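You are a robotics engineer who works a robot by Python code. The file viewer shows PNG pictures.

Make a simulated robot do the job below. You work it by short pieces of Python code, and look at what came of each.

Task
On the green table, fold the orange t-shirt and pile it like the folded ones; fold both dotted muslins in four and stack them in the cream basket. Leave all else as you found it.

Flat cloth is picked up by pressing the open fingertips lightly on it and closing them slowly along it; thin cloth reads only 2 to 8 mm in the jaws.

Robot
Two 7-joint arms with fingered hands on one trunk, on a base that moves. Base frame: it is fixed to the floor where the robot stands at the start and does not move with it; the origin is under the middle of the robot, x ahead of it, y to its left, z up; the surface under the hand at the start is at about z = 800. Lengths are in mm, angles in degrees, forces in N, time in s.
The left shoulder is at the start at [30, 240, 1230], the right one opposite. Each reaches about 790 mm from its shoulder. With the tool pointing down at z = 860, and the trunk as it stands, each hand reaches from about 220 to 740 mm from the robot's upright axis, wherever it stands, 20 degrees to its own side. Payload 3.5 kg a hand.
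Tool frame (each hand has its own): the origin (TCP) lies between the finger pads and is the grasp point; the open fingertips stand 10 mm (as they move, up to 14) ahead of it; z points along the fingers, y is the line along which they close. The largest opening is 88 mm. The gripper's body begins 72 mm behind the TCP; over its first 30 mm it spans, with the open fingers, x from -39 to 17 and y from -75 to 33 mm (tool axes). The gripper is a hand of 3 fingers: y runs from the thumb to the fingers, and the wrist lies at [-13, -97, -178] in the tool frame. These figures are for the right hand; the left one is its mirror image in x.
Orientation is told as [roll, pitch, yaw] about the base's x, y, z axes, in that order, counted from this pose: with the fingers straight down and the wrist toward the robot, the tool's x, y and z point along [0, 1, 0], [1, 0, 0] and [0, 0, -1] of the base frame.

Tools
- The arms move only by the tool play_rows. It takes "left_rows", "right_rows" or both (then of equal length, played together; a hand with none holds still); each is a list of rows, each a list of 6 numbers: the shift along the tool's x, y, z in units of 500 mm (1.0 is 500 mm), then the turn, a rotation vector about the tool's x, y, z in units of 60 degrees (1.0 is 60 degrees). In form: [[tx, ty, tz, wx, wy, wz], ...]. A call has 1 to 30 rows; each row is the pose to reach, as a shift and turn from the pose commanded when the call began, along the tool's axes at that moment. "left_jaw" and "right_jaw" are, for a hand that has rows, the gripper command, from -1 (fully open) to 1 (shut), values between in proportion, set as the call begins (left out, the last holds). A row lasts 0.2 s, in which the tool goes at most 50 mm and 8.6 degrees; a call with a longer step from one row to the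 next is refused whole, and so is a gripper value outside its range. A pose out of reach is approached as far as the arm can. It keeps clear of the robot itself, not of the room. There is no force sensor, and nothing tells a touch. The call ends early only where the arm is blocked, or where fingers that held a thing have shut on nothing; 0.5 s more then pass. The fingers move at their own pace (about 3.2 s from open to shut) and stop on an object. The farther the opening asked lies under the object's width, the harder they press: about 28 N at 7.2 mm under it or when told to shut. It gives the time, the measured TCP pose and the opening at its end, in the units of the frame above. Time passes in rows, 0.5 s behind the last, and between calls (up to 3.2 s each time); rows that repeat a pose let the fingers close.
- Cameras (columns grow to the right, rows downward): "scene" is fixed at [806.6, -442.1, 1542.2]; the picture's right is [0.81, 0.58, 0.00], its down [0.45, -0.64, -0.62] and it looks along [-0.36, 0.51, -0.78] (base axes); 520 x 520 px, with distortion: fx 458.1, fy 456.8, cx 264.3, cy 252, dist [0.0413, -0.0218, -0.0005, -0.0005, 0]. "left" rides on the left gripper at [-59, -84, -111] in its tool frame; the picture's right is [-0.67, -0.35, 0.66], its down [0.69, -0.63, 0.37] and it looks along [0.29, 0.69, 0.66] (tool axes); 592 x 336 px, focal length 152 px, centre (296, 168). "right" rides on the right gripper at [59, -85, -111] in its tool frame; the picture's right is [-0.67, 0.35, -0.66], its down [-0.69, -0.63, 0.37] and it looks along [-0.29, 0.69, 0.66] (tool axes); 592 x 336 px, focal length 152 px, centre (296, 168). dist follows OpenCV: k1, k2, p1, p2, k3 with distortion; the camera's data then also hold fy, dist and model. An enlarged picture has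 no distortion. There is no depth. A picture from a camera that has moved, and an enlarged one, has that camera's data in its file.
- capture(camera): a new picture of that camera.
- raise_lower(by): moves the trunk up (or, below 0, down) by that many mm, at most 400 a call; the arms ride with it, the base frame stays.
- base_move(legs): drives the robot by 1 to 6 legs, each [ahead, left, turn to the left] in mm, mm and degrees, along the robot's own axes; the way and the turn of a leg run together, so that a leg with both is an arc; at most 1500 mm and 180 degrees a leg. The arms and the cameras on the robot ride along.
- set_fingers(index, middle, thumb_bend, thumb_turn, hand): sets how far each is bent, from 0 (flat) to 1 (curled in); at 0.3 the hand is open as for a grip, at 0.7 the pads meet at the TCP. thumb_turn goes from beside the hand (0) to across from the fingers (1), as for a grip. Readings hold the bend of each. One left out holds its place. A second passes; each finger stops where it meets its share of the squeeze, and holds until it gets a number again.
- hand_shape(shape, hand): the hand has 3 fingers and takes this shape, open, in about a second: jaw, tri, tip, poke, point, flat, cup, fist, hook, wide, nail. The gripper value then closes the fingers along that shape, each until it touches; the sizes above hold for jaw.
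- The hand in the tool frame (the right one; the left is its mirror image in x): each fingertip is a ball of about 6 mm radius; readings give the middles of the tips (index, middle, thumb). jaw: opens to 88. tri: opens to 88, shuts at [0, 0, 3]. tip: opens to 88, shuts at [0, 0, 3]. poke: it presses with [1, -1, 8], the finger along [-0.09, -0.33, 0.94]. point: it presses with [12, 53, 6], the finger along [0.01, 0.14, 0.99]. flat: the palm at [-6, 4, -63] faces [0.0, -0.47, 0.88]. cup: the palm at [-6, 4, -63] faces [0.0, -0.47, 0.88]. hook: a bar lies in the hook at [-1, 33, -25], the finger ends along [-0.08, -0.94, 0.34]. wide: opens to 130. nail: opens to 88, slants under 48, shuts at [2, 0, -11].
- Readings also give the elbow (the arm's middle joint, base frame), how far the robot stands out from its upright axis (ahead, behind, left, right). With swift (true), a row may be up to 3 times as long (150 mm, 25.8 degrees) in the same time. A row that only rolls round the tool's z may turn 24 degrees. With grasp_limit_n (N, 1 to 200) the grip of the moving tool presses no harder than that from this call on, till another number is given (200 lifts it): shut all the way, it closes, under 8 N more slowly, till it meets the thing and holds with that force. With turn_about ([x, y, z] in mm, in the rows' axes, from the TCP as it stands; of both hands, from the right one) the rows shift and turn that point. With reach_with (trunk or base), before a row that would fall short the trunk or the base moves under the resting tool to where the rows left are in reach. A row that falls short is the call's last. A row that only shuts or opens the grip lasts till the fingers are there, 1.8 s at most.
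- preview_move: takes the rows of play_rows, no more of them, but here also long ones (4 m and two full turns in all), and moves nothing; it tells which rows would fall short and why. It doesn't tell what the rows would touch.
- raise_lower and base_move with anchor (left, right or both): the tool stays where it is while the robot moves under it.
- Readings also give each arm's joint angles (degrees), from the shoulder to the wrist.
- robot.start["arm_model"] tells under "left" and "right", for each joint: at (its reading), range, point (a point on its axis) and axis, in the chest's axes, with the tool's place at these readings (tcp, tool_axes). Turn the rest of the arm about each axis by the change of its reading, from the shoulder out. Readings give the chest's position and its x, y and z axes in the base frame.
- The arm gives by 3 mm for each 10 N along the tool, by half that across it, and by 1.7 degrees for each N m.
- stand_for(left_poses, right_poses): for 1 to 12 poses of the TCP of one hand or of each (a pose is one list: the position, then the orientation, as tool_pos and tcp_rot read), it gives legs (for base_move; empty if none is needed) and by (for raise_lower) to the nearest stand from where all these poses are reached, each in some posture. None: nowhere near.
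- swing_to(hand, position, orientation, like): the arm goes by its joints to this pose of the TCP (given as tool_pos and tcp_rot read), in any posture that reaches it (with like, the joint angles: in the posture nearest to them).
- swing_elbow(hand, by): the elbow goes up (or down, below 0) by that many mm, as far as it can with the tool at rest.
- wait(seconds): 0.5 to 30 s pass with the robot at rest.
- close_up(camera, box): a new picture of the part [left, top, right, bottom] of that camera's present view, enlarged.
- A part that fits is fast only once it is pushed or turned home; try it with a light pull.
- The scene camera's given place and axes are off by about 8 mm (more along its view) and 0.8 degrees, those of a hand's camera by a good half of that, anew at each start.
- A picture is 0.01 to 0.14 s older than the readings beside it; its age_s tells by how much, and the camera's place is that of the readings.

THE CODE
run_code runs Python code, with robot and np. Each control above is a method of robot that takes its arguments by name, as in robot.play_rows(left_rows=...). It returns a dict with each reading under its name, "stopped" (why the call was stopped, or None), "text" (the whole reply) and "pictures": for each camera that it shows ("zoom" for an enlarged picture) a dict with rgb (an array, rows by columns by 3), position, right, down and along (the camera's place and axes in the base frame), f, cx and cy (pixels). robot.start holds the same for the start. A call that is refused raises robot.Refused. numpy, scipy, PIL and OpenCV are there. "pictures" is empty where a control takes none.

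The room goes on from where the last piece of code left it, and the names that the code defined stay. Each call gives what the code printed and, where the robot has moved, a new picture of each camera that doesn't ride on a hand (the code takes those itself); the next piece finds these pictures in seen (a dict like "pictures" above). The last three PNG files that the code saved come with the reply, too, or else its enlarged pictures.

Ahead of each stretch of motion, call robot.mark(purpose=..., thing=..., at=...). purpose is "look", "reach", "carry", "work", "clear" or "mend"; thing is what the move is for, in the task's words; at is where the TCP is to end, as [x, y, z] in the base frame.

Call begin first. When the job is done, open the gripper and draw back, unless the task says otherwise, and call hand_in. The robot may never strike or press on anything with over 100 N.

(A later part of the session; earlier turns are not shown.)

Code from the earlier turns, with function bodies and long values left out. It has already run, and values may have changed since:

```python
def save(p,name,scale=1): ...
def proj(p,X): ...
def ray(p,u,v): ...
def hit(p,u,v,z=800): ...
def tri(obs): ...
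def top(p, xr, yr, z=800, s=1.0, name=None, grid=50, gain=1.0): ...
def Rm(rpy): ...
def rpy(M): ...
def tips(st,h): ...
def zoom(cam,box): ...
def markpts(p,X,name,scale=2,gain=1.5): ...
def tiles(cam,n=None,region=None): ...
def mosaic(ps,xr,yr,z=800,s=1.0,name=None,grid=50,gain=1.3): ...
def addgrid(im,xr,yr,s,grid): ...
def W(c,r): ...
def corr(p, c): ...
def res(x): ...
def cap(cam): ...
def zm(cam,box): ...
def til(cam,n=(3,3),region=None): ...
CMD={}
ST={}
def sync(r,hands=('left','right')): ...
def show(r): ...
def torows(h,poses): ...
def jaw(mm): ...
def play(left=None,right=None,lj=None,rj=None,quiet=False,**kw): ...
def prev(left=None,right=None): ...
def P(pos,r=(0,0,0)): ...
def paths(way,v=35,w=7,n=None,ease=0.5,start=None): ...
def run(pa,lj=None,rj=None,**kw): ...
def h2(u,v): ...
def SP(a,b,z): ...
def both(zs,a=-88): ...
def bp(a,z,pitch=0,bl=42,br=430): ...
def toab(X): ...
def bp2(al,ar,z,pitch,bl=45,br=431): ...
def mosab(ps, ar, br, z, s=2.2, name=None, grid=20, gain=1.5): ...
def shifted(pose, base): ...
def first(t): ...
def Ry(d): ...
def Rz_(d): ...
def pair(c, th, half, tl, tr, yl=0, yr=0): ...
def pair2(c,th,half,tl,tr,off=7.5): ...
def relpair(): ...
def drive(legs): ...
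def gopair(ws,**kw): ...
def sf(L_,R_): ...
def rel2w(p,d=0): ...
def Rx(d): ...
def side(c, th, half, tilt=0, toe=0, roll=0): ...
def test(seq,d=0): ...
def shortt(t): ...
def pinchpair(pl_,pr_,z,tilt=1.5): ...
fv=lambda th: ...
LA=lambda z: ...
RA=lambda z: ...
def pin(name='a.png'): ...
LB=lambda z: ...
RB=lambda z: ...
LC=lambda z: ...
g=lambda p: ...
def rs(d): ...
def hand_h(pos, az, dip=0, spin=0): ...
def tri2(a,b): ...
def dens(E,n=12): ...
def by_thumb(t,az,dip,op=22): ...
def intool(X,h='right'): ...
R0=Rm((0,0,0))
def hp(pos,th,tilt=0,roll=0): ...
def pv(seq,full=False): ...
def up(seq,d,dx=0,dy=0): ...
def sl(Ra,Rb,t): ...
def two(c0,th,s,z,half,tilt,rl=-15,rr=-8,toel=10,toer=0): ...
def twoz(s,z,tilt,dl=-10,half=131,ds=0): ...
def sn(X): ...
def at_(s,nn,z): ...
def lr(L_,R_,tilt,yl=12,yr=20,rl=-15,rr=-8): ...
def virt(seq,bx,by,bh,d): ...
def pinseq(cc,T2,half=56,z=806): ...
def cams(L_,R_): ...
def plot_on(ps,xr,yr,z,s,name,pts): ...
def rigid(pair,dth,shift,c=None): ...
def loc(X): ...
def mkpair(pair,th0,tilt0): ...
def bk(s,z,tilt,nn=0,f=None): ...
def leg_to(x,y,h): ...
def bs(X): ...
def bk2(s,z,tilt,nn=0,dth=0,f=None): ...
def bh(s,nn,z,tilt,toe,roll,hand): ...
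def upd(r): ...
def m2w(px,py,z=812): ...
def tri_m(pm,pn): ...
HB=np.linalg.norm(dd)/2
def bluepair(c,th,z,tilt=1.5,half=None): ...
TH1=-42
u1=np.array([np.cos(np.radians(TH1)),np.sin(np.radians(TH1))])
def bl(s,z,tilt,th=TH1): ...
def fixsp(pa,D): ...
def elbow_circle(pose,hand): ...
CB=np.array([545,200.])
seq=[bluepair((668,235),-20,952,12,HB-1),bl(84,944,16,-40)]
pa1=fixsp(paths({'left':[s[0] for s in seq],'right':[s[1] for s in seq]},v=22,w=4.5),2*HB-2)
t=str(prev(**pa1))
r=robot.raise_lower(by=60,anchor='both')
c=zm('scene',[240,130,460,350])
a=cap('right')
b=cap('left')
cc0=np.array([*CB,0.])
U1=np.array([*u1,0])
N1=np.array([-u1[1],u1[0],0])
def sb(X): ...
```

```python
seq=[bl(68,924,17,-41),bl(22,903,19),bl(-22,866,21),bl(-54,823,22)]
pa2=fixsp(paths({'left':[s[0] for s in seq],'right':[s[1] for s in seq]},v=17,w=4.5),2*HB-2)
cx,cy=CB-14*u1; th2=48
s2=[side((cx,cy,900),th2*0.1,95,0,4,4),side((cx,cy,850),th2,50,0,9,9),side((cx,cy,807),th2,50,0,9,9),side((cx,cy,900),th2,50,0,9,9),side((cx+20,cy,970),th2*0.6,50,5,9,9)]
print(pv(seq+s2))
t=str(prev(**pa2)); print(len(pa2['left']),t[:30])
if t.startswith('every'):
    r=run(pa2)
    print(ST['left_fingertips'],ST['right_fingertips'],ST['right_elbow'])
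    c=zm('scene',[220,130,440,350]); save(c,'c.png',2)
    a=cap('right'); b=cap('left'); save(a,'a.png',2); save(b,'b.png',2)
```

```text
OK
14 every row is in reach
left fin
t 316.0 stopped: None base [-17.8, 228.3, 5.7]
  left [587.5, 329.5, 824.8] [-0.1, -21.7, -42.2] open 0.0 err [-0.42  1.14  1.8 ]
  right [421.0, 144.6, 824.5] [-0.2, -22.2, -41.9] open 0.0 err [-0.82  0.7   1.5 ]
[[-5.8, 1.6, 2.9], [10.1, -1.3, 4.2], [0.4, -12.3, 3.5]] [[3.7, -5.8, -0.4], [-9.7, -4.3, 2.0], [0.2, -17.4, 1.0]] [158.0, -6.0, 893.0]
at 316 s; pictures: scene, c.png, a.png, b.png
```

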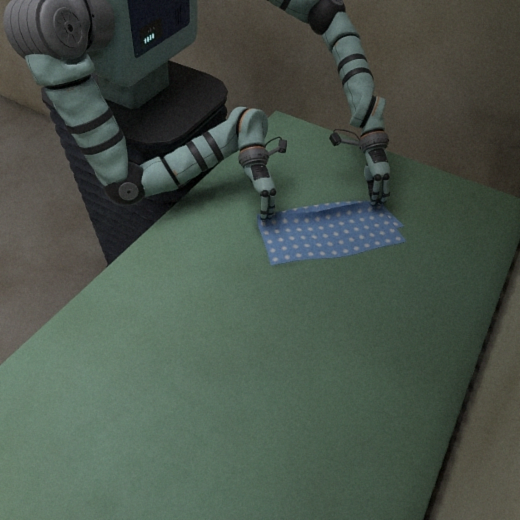

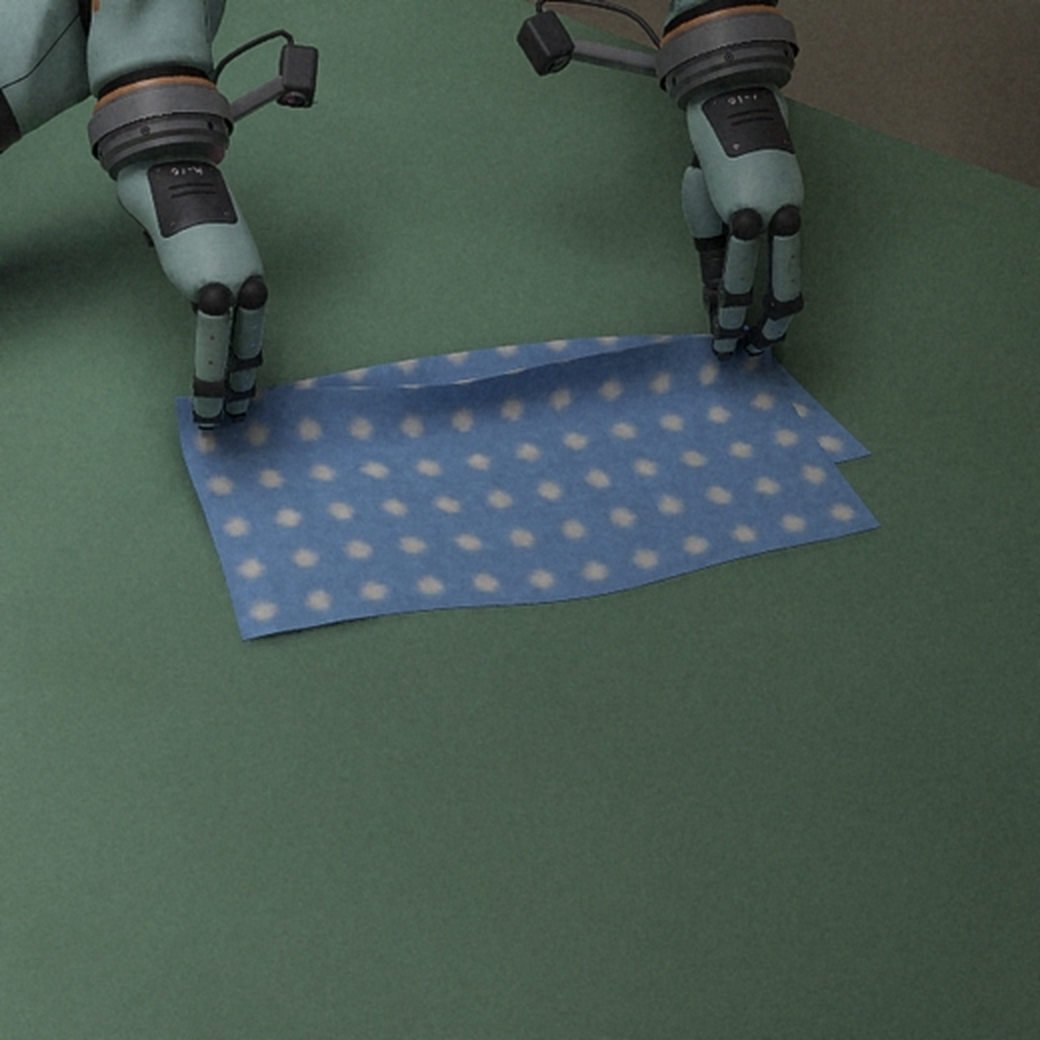

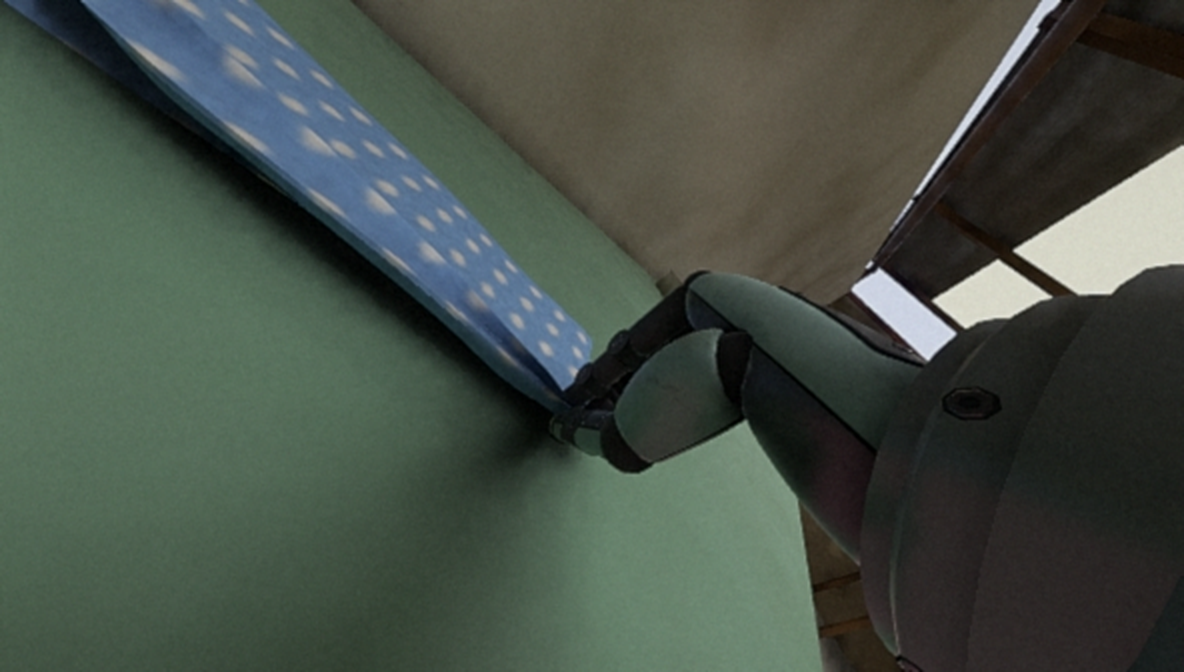

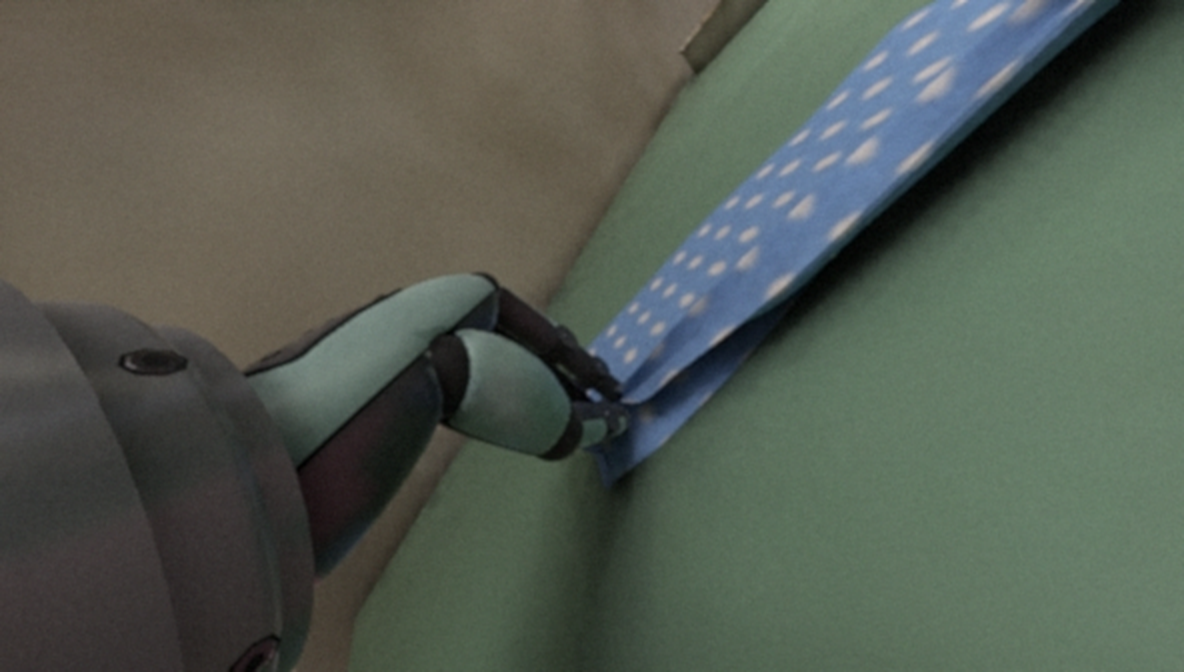

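```python
for p in [(880,527),(871,455),(242,640),(836,462),(540,603),(180,398)]: print(p,sb(hit(c,*h2(*p),803)))
print('bulge',sb(hit(b,*h2(610,490),805)),sb(hit(b,*h2(700,405),805)),sb(hit(b,*h2(785,310),805)))
print(sb(ST['left_tool_pos']),sb(ST['right_tool_pos']))
b1=zm('left',[275,120,425,260]); save(b1,'b.png',2)
c1=zm('scene',[355,180,415,250]); save(c1,'c.png',2)
```

```text
(880, 527) [ 54. 156. 803.]
(871, 455) [ 11. 170. 803.]
(242, 640) [  59. -145.  803.]
(836, 462) [ 12. 152. 803.]
(540, 603) [ 65. -11. 803.]
(180, 398) [ -91. -141.  803.]
bulge [-84. 146. 805.] [-78.  92. 805.] [-68.  44. 805.]
[-55. 125. 825.] [ -55. -124.  824.]
at 316 s; pictures: b.png, c.png
```

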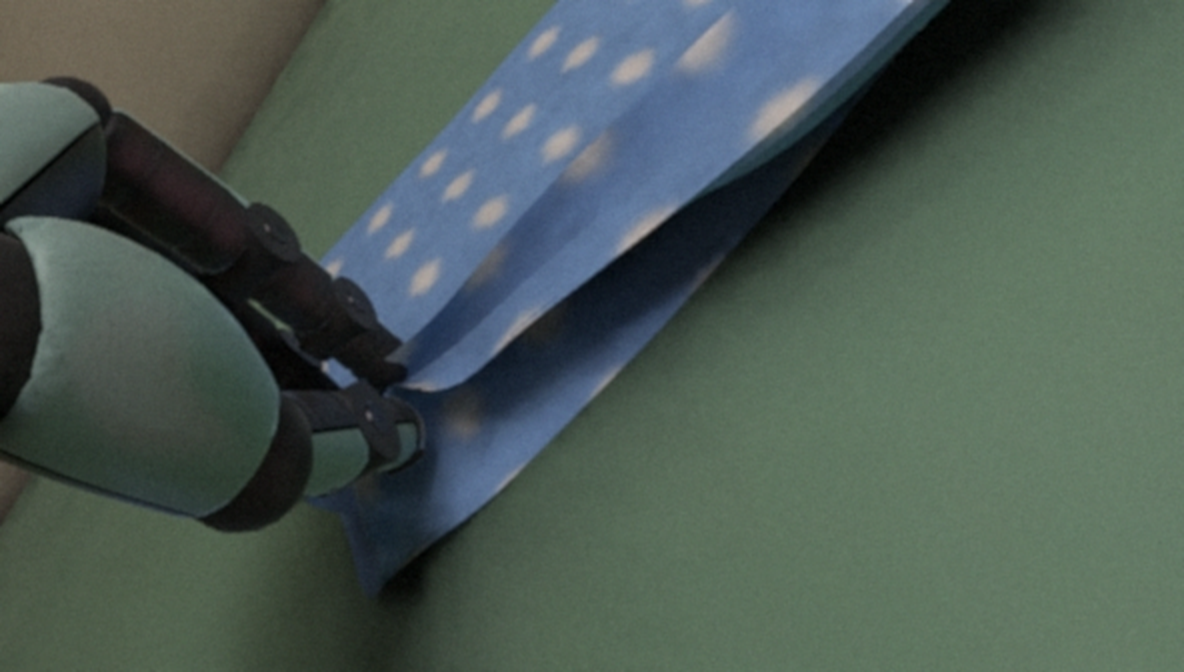

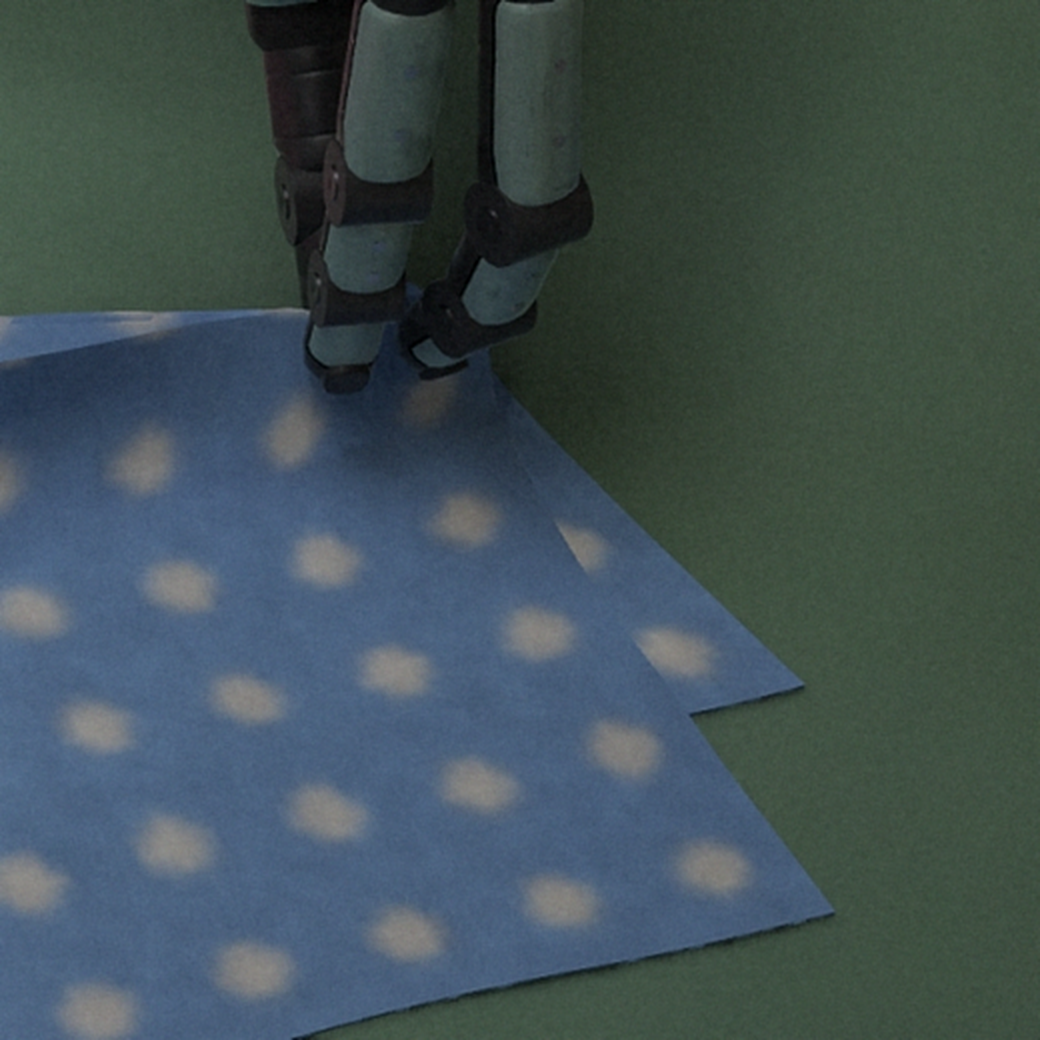

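```python
seq=[bl(-74,834,22),bl(-94,830,22),bl(-106,821,22)]
pa2=fixsp(paths({'left':[s[0] for s in seq],'right':[s[1] for s in seq]},v=11,w=4.5),2*HB-2)
cx,cy=CB-66*u1; th2=48; print(cx,cy)
s2=[side((cx,cy,900),th2*0.1,95,0,4,4),side((cx,cy,850),th2,50,0,9,9),side((cx,cy,807),th2,50,0,9,9),side((cx,cy,900),th2,50,0,9,9),side((cx+30,cy,970),th2*0.5,50,5,9,9)]
print(pv(seq+s2)); print(elbow_circle(seq[-1][1],'right'))
t=str(prev(**pa2)); print(len(pa2['left']),t[:230])
```

```text
495.952441518492 244.16262001968465
OK
(318, 288, [(0, (91, 48, 881), 146), (20, (156, 9, 892), 109), (40, (222, -11, 923), 123), (60, (281, -12, 970), 170)])
7 every row is in reach
left fingertips at the last pose, as now bent (base frame): [[547.0, 360.0, 820.0], [556.0, 372.0, 819.0], [542.0, 372.0, 816.0]]
right fingertips at the last pose, as now bent (base frame): [[381.0, 186.0, 8
at 316 s; pictures: scene
```

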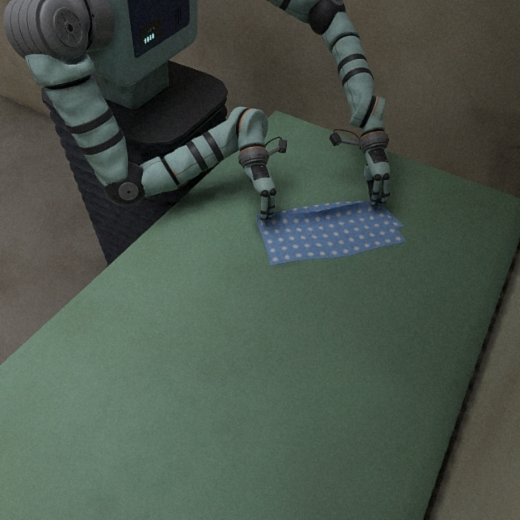

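```python
r=run(pa2)
print(ST['left_fingertips'],ST['right_fingertips'],ST['right_elbow'])
c=zm('scene',[200,120,420,340]); save(c,'c.png',2)
a=cap('right'); b=cap('left'); save(a,'a.png',2); save(b,'b.png',2)
```

```text
t 318.0 stopped: None base [-17.8, 228.3, 5.7]
  left [548.8, 364.9, 823.3] [-0.1, -21.7, -42.2] open 0.0 err [-0.47  1.74  2.3 ]
  right [382.8, 179.4, 821.9] [-0.2, -22.2, -41.9] open 0.0 err [-0.38  0.7   0.9 ]
[[-5.8, 1.6, 2.9], [10.1, -1.3, 4.2], [0.4, -12.3, 3.5]] [[3.7, -5.8, -0.4], [-9.7, -4.3, 2.0], [0.2, -17.4, 1.0]] [128.0, 25.0, 886.0]
at 318 s; pictures: scene, c.png, a.png, b.png
```

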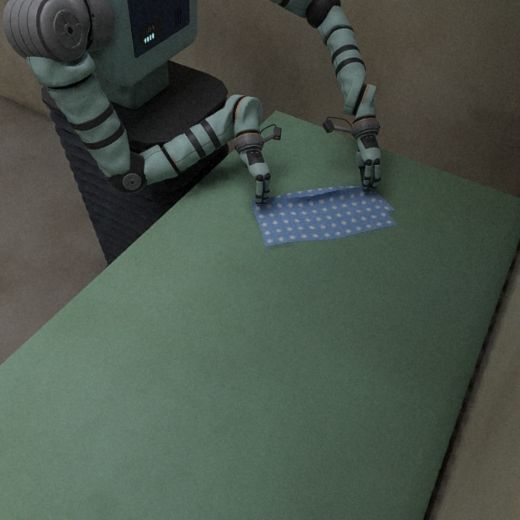

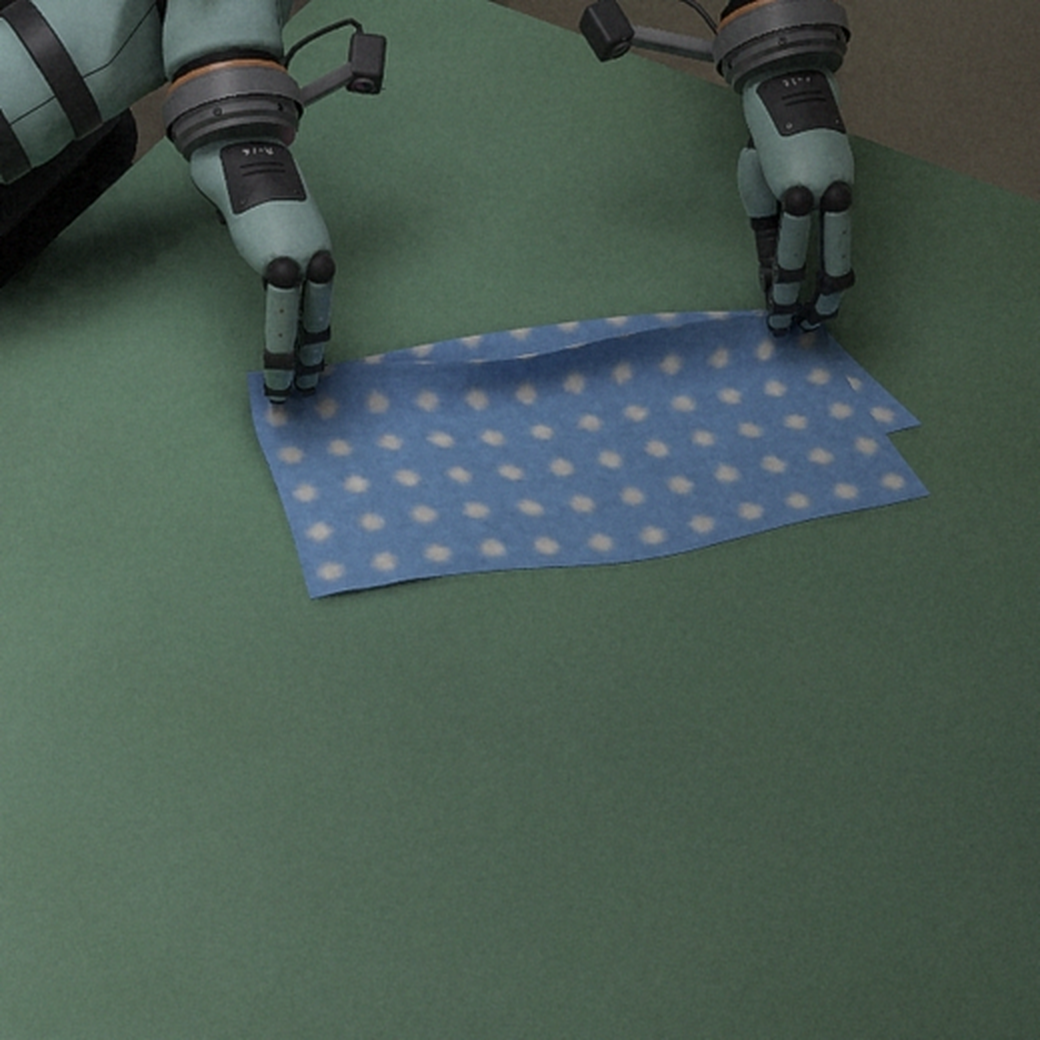

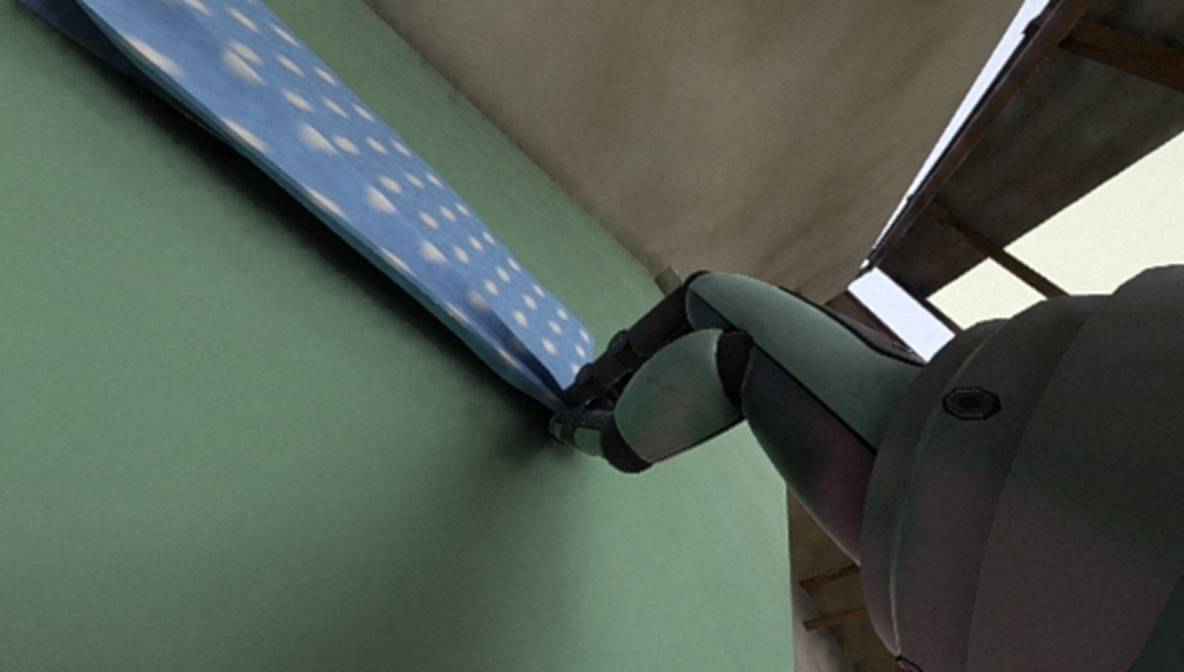

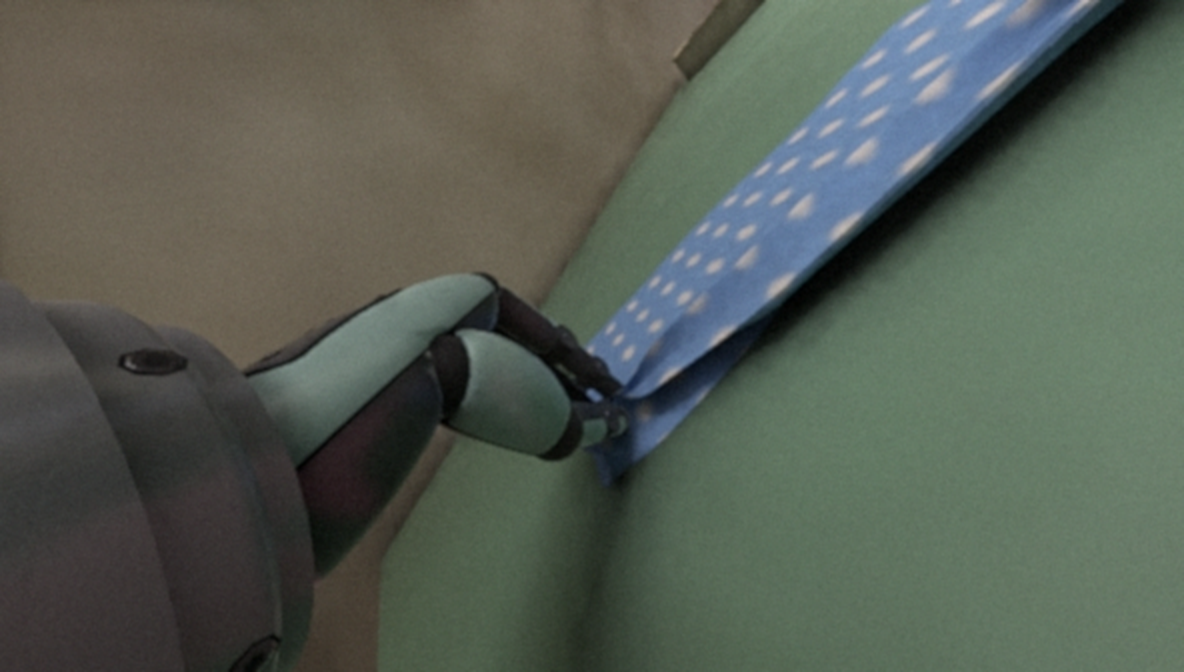

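```python
c1=zm('scene',[355,175,405,235]); save(c1,'c.png',2)
for p in [(929,494),(919,425),(311,599),(885,434),(845,375),(828,333),(881,414)]: print(p,sb(hit(c,*h2(*p),802)))
print(sb(ST['left_tool_pos']))
def sp(s,n_,z): return cc0+s*U1+n_*N1+np.array([0,0,z])
def rpose(tipmid,yaw,tilt,roll,op=56):
    R=Rz_(yaw)@Ry(-tilt)@Rx(roll)@R0
    return (np.array(tipmid)-R@np.array([-2.2,op/2+6,4.3]),R)
for yaw in (48,35,25):
  for tilt in (-12,-8):
    q=[rpose(sp(-75,10,885),0,0,0),rpose(sp(-54,160,840),yaw,tilt,4),rpose(sp(-54,160,804),yaw,tilt,4),rpose(sp(-12,161,804),yaw,tilt,4)]
    print(yaw,tilt,pv([(CMD['left'],x) for x in q]),sb(q[2][0]+q[2][1]@np.array([59,-85,-111.])),sb(q[2][0]+q[2][1]@np.array([-13,-97,-178.])))
L_=CMD['left']; print('left cam',sb(L_[0]+L_[1]@np.array([-59,-84,-111.])),'wrist',sb(L_[0]+L_[1]@np.array([13,-97,-178.])),'knuckle',sb(L_[0]+L_[1]@np.array([0,33,-72.])))
```

```text
(929, 494) [  2. 156. 802.]
(919, 425) [-42. 170. 802.]
(311, 599) [   6. -144.  802.]
(885, 434) [-40. 151. 802.]
(845, 375) [-82. 147. 802.]
(828, 333) [-113.  150.  802.]
(881, 414) [-53. 154. 802.]
[-108.  125.  823.]
48 -12 R 3, 4 the arm is stretched 9.0 [-107.   68.  945.] [ -31.   70. 1008.]
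48 -8 R 4 the arm is stretched 21.0 [-107.   59.  939.] [ -31.   55. 1002.]
35 -12 R 4 the arm is stretched 22.0 [-126.   83.  945.] [ -51.   67. 1008.]
35 -8 OK [-128.   73.  939.] [ -55.   53. 1002.]
25 -12 R 4 the arm is stretched 11.0 [-139.   96.  945.] [ -68.   68. 1008.]
25 -8 OK [-142.   88.  939.] [ -73.   55. 1002.]
left cam [-225.   65.  892.] wrist [-263.  137.  950.] knuckle [-102.  124.  900.]
at 318 s; pictures: scene, c.png
```

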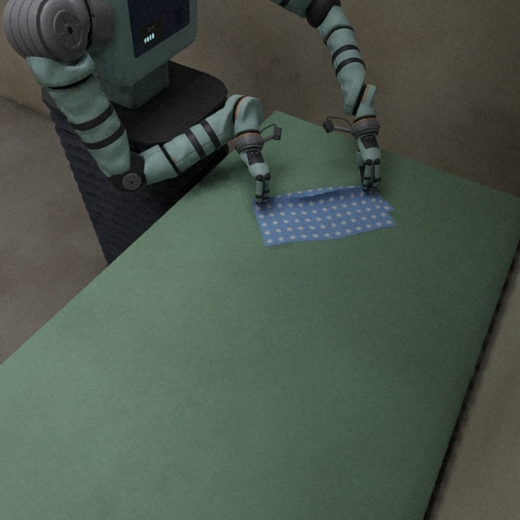

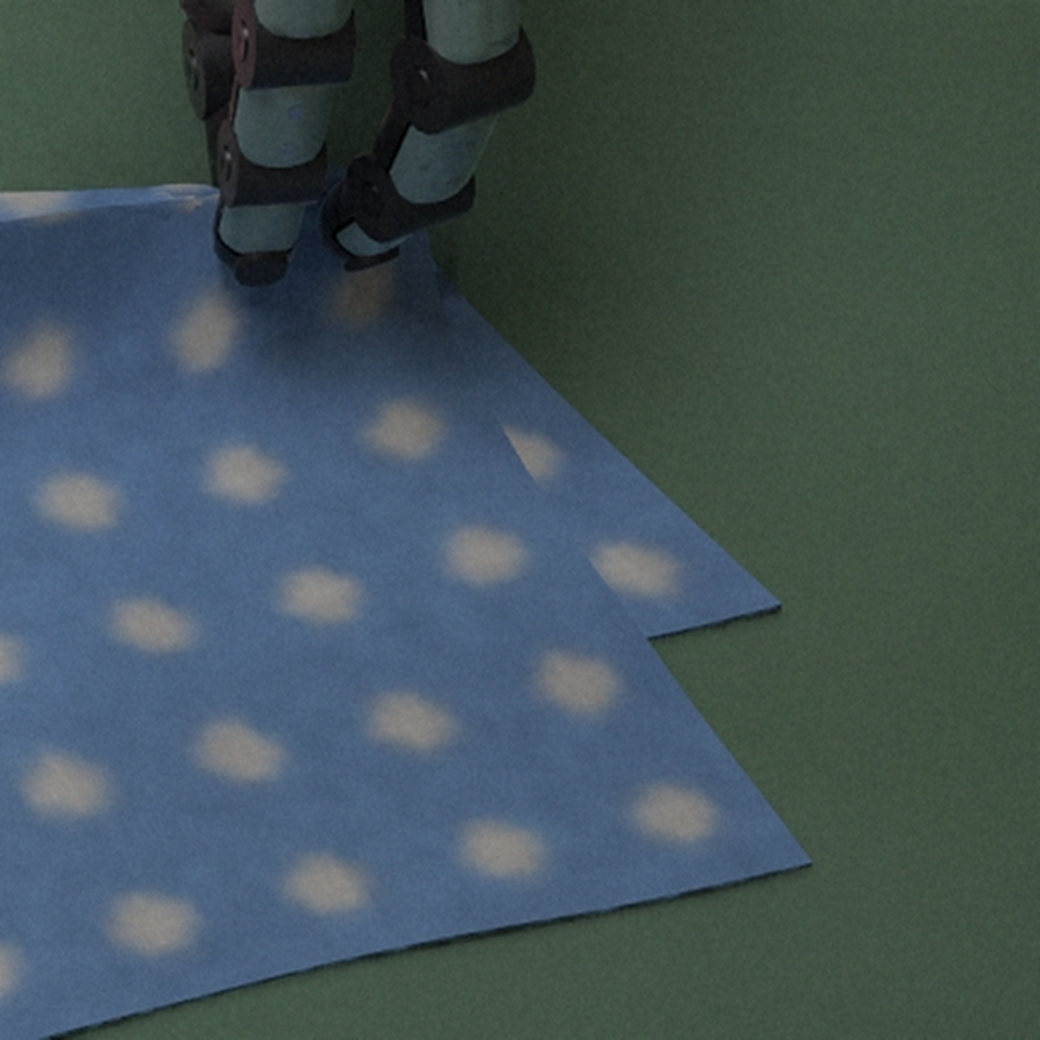

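```python
def rpose(tip,yaw,tilt,roll,op=80):
    R=Rz_(yaw)@Ry(-tilt)@Rx(roll)@R0
    return (np.array(tip)-R@np.array([-9.4,op/2+6,3.2]),R)
for yaw in (48,38):
  for tilt,roll in ((-7,12),(-6,16)):
    q=[rpose(sp(-75,10,885),0,0,0),rpose(sp(-51,160,840),yaw,tilt,roll),rpose(sp(-51,160,803),yaw,tilt,roll),rpose(sp(-6,161,803),yaw,tilt,roll)]
    p,R=q[2]
    print(yaw,tilt,roll,pv([(CMD['left'],x) for x in q]),'cam',sb(p+R@np.array([59,-85,-111.])),'idx',sb(p+R@np.array([5,46,3.2])),'thumb',sb(p+R@np.array([0,-46,1.5])))
```

```text
48 -7 12 R 4 the arm is stretched 13.0 cam [-94.  45. 944.] idx [-65. 160. 806.] thumb [-60.  69. 818.]
48 -6 16 R 4 the arm is stretched 23.0 cam [-85.  43. 945.] idx [-65. 160. 807.] thumb [-60.  69. 817.]
38 -7 12 OK cam [-113.   55.  944.] idx [-65. 163. 806.] thumb [-75.  72. 818.]
38 -6 16 OK cam [-105.   51.  945.] idx [-65. 163. 807.] thumb [-75.  72. 817.]
at 318 s; pictures: scene
```

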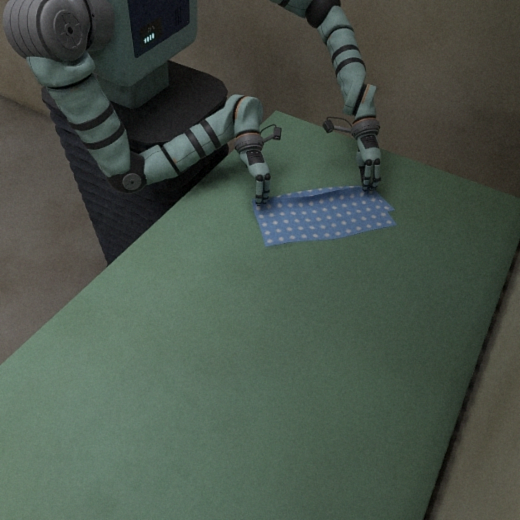

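```python
def hand_pts(pose,hand):
    sg=1 if hand=='right' else -1; p,R=pose
    L=[((59,-85,-111),20),((40,-70,-125),10),((-3,-45,-125),45),((-13,-97,-178),48),((-3,10,-70),25),((0,30,-35),18),((0,-40,-55),18),((0,0,0),14)]
    return [(p+R@np.array([sg*x,y,z],float),r_) for (x,y,z),r_ in L]
def gap(Lp,Rp): return min(np.linalg.norm(a_-b_)-ra-rb for a_,ra in hand_pts(Lp,'left') for b_,rb in hand_pts(Rp,'right'))
rel1=[hp(sp(-110,-124,826),TH1,20),hp(sp(-116,-124,836),TH1,17)]
pa1=paths({'right':rel1},n=5,ease=0)
way=[hp(sp(-116,-110,868),-36,10,2),hp(sp(-85,-10,888),-2,2,8),rpose(sp(-48,150,856),32,-6,13),rpose(sp(-51,160,822),38,-7,14)]
pa2=paths({'right':way},v=30,w=7,start={'right':rel1[-1],'left':CMD['left']})
pa={'right':list(pa1['right'])+list(pa2['right'])}
print([int(gap(CMD['left'],x)) for x in pa['right']])
t=str(prev(**pa)); print(len(pa['right']),t[:60])
```

```text
[90, 90, 90, 91, 92, 98, 107, 112, 115, 116, 116, 112, 91, 68, 42, 19, 2, -4, -2, 8]
20 every row is in reach
right fingertips at the last pose, as
at 318 s; pictures: scene
```

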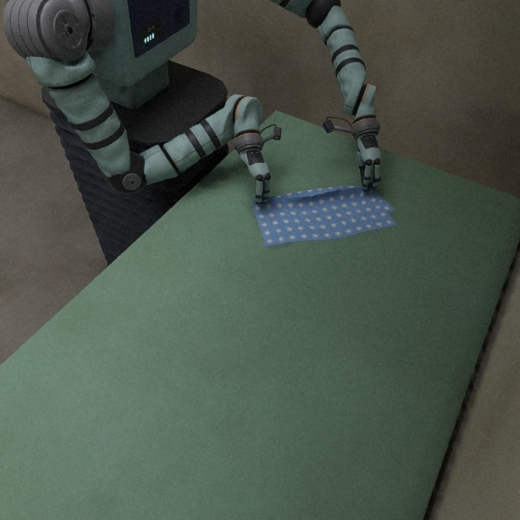

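```python
def gap2(Lp,Rp):
    return sorted([(int(np.linalg.norm(a_-b_)-ra-rb),i,j) for i,(a_,ra) in enumerate(hand_pts(Lp,'left')) for j,(b_,rb) in enumerate(hand_pts(Rp,'right'))])[:3]
print(gap2(CMD['left'],pa['right'][17]),gap2(CMD['left'],pa['right'][-1]),gap2(CMD['left'],rpose(sp(-51,160,803),38,-7,14)))
Lt=hp(CMD['left'][0],TH1,30)
print(gap2(Lt,rpose(sp(-51,160,803),42,-7,18)),gap2(CMD['left'],rpose(sp(-51,160,803),42,-7,18)))
print(sb(Lt[0]+Lt[1]@np.array([-59,-84,-111.])))
print(pv([(CMD['left'],x) for x in [rpose(sp(-75,10,885),0,0,0),rpose(sp(-51,160,840),42,-7,18),rpose(sp(-51,160,803),42,-7,18),rpose(sp(-6,161,803),38,-7,16)]]))
```

```text
[(-4, 5, 7), (17, 5, 5), (23, 4, 7)] [(8, 5, 7), (9, 5, 5), (13, 7, 7)] [(6, 5, 4), (12, 7, 7), (14, 5, 5)]
[(15, 7, 7), (18, 5, 4), (22, 5, 5)] [(13, 5, 4), (15, 7, 7), (16, 5, 5)]
[-234.   65.  875.]
OK
at 318 s; pictures: scene
```

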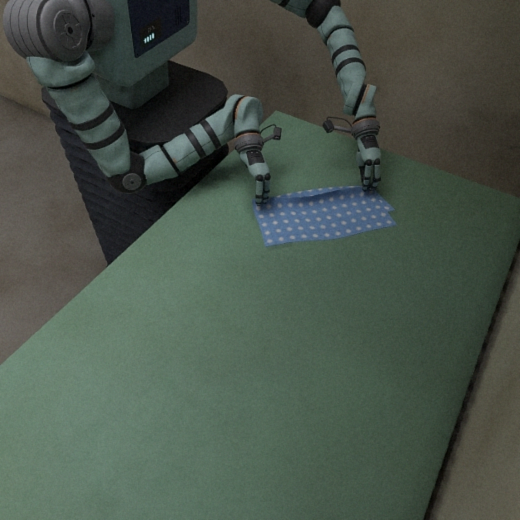

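```python
way=[hp(sp(-116,-110,868),-36,10,2),hp(sp(-70,-15,885),0,2,10),rpose(sp(-22,148,852),36,-6,17),rpose(sp(-44,160,818),42,-7,18)]
pa2=paths({'right':way},v=30,w=7,start={'right':rel1[-1],'left':CMD['left']})
Rr_=list(pa1['right'])+list(pa2['right'])
L0=CMD['left']; Lt=hp(L0[0],TH1,29)
Ll=[(L0[0],sl(L0[1],Lt[1],min(1,max(0,(i-5)/8)))) for i in range(len(Rr_))]
pa={'left':Ll,'right':Rr_}
print([int(gap(l,x)) for l,x in zip(Ll,Rr_)])
t=str(prev(**pa)); print(len(pa['right']),t[:60])
if t.startswith('every'):
    robot.mark(purpose='mend',thing='blue dotted muslin',at=[round(float(v)) for v in way[-1][0]])
    r=run(pa,rj=jaw(80))
    print([sb(x) for x in tips(ST,'right')],ST['left_fingertips'])
    c=zm('scene',[220,120,440,340]); save(c,'c.png',2)
    a=cap('right'); save(a,'a.png',2); b=cap('left'); save(b,'b.png',2)
```

```text
[90, 90, 90, 91, 92, 98, 108, 115, 120, 125, 129, 129, 111, 92, 72, 55, 43, 34, 26, 21, 22]
21 every row is in reach
left fingertips at the last pose, as n
t 322.7 stopped: None base [-17.8, 228.3, 5.7]
  left [548.6, 365.2, 823.4] [0.1, -28.9, -42.2] open 0.0 err [-0.67  2.04  2.4 ]
  right [580.4, 325.1, 830.0] [18.0, 7.2, 41.9] open 80.8 err [-0.25  0.91  0.49]
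[array([-59., 162., 821.]), array([-46., 160., 818.]), array([-62.,  70., 834.])] [[-5.8, 1.6, 2.9], [10.1, -1.3, 4.2], [0.4, -12.3, 3.5]]
at 323 s; pictures: scene, c.png, a.png, b.png
```

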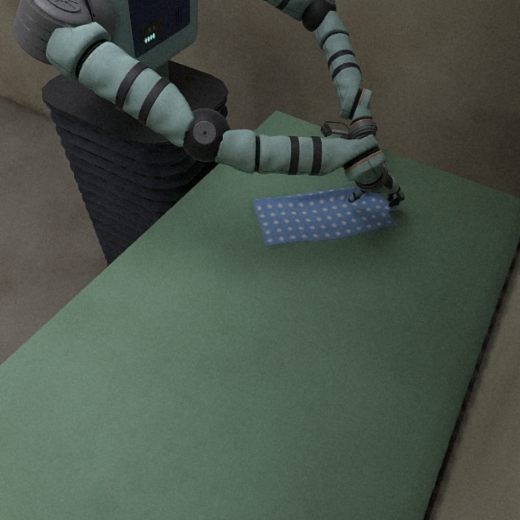

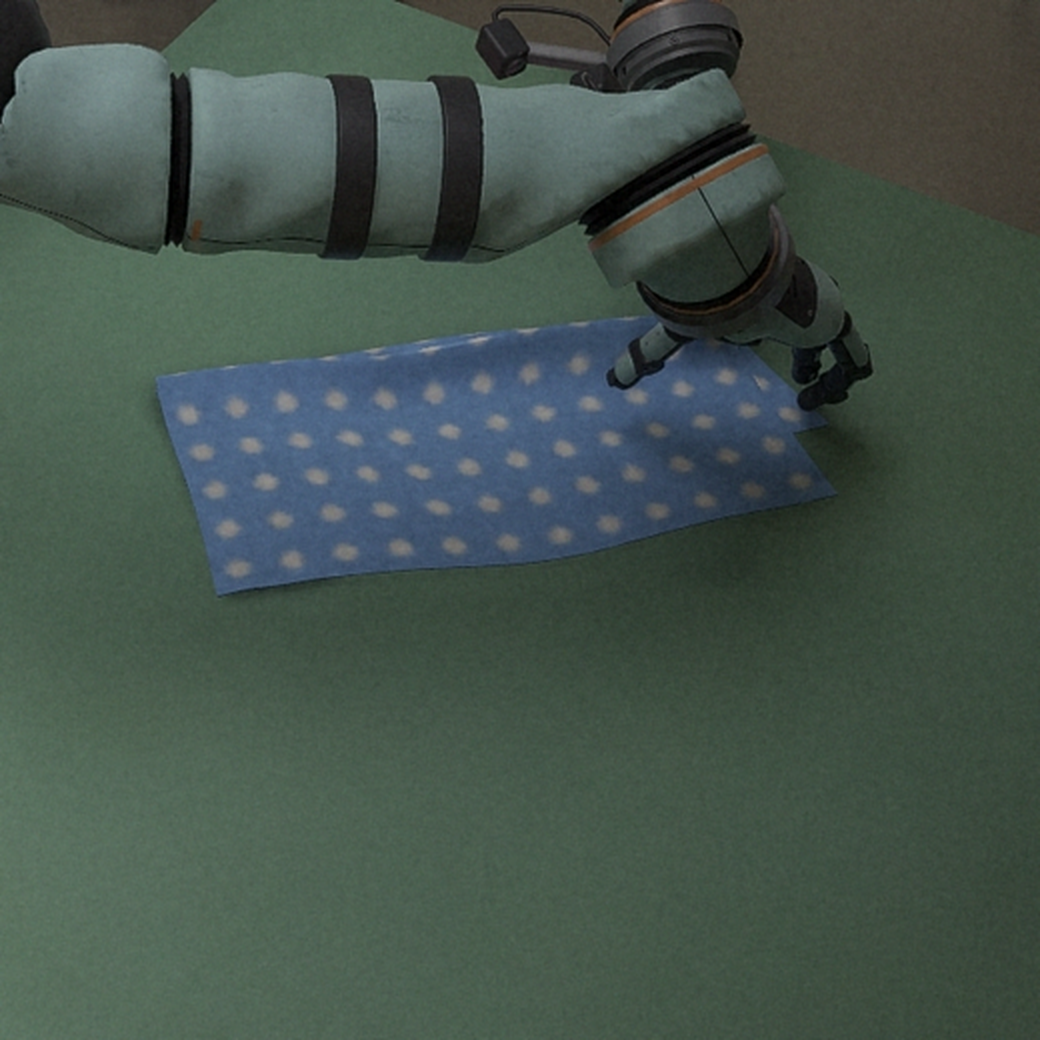

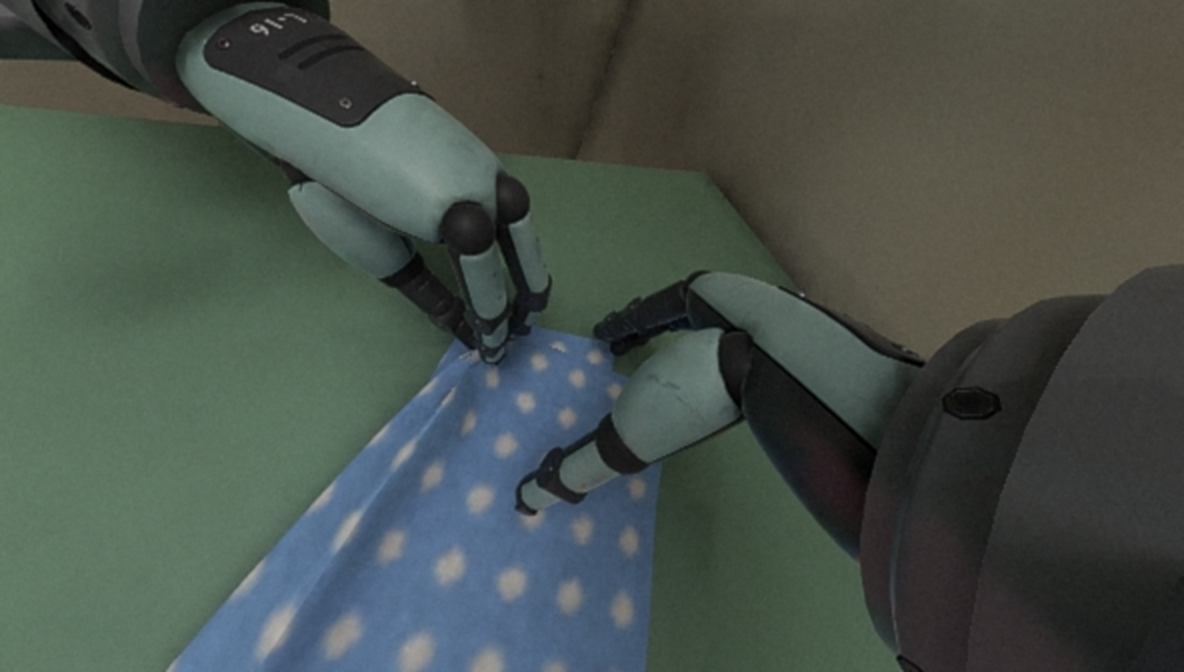

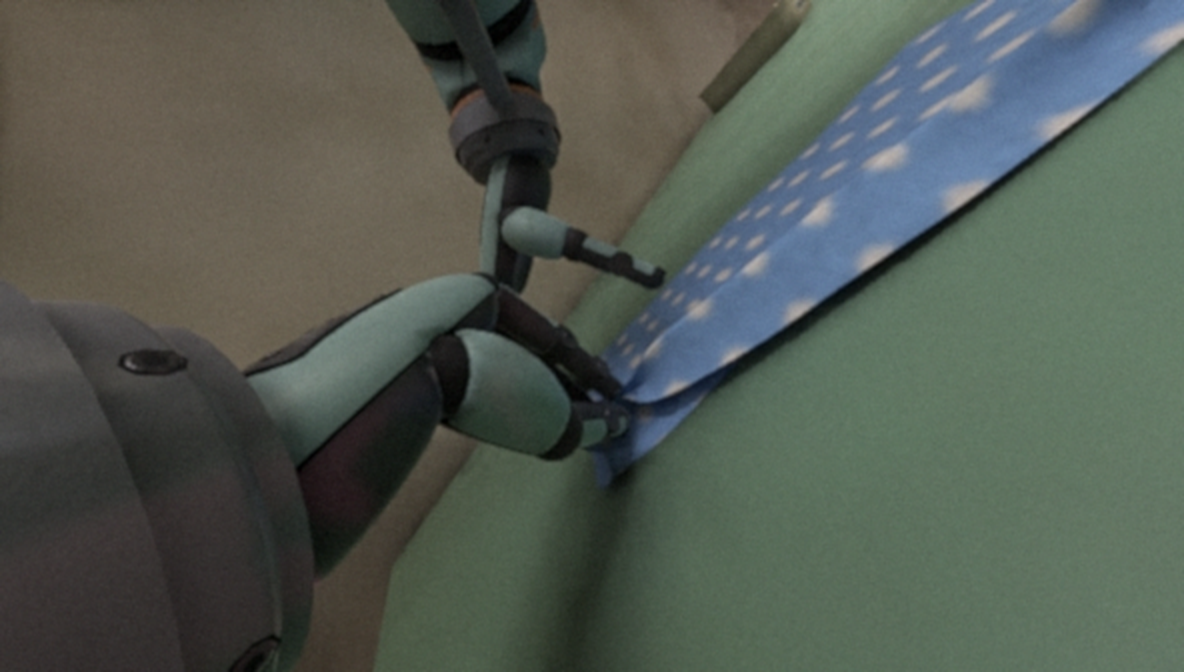

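```python
for p in [(157,377),(219,596),(837,493),(826,425),(400,346),(440,568)]: print(p,sb(hit(c,*h2(*p),804)))
a1=zm('right',[240,140,330,210]); save(a1,'a.png',2)
c1=zm('scene',[245,190,315,255]); save(c1,'c.png',2)
plot_on([a1],(540,660),(290,410),802,7,'m.png',[sp(-51,160,0),sp(-42,170,0),sp(-40,151,0)])
```

```text
(157, 377) [-138. -143.  804.]
(219, 596) [   7. -144.  804.]
(837, 493) [  3. 156. 804.]
(826, 425) [-40. 169. 804.]
(400, 346) [-136.  -19.  804.]
(440, 568) [ 11. -41. 804.]
at 323 s; pictures: a.png, c.png, m.png
```

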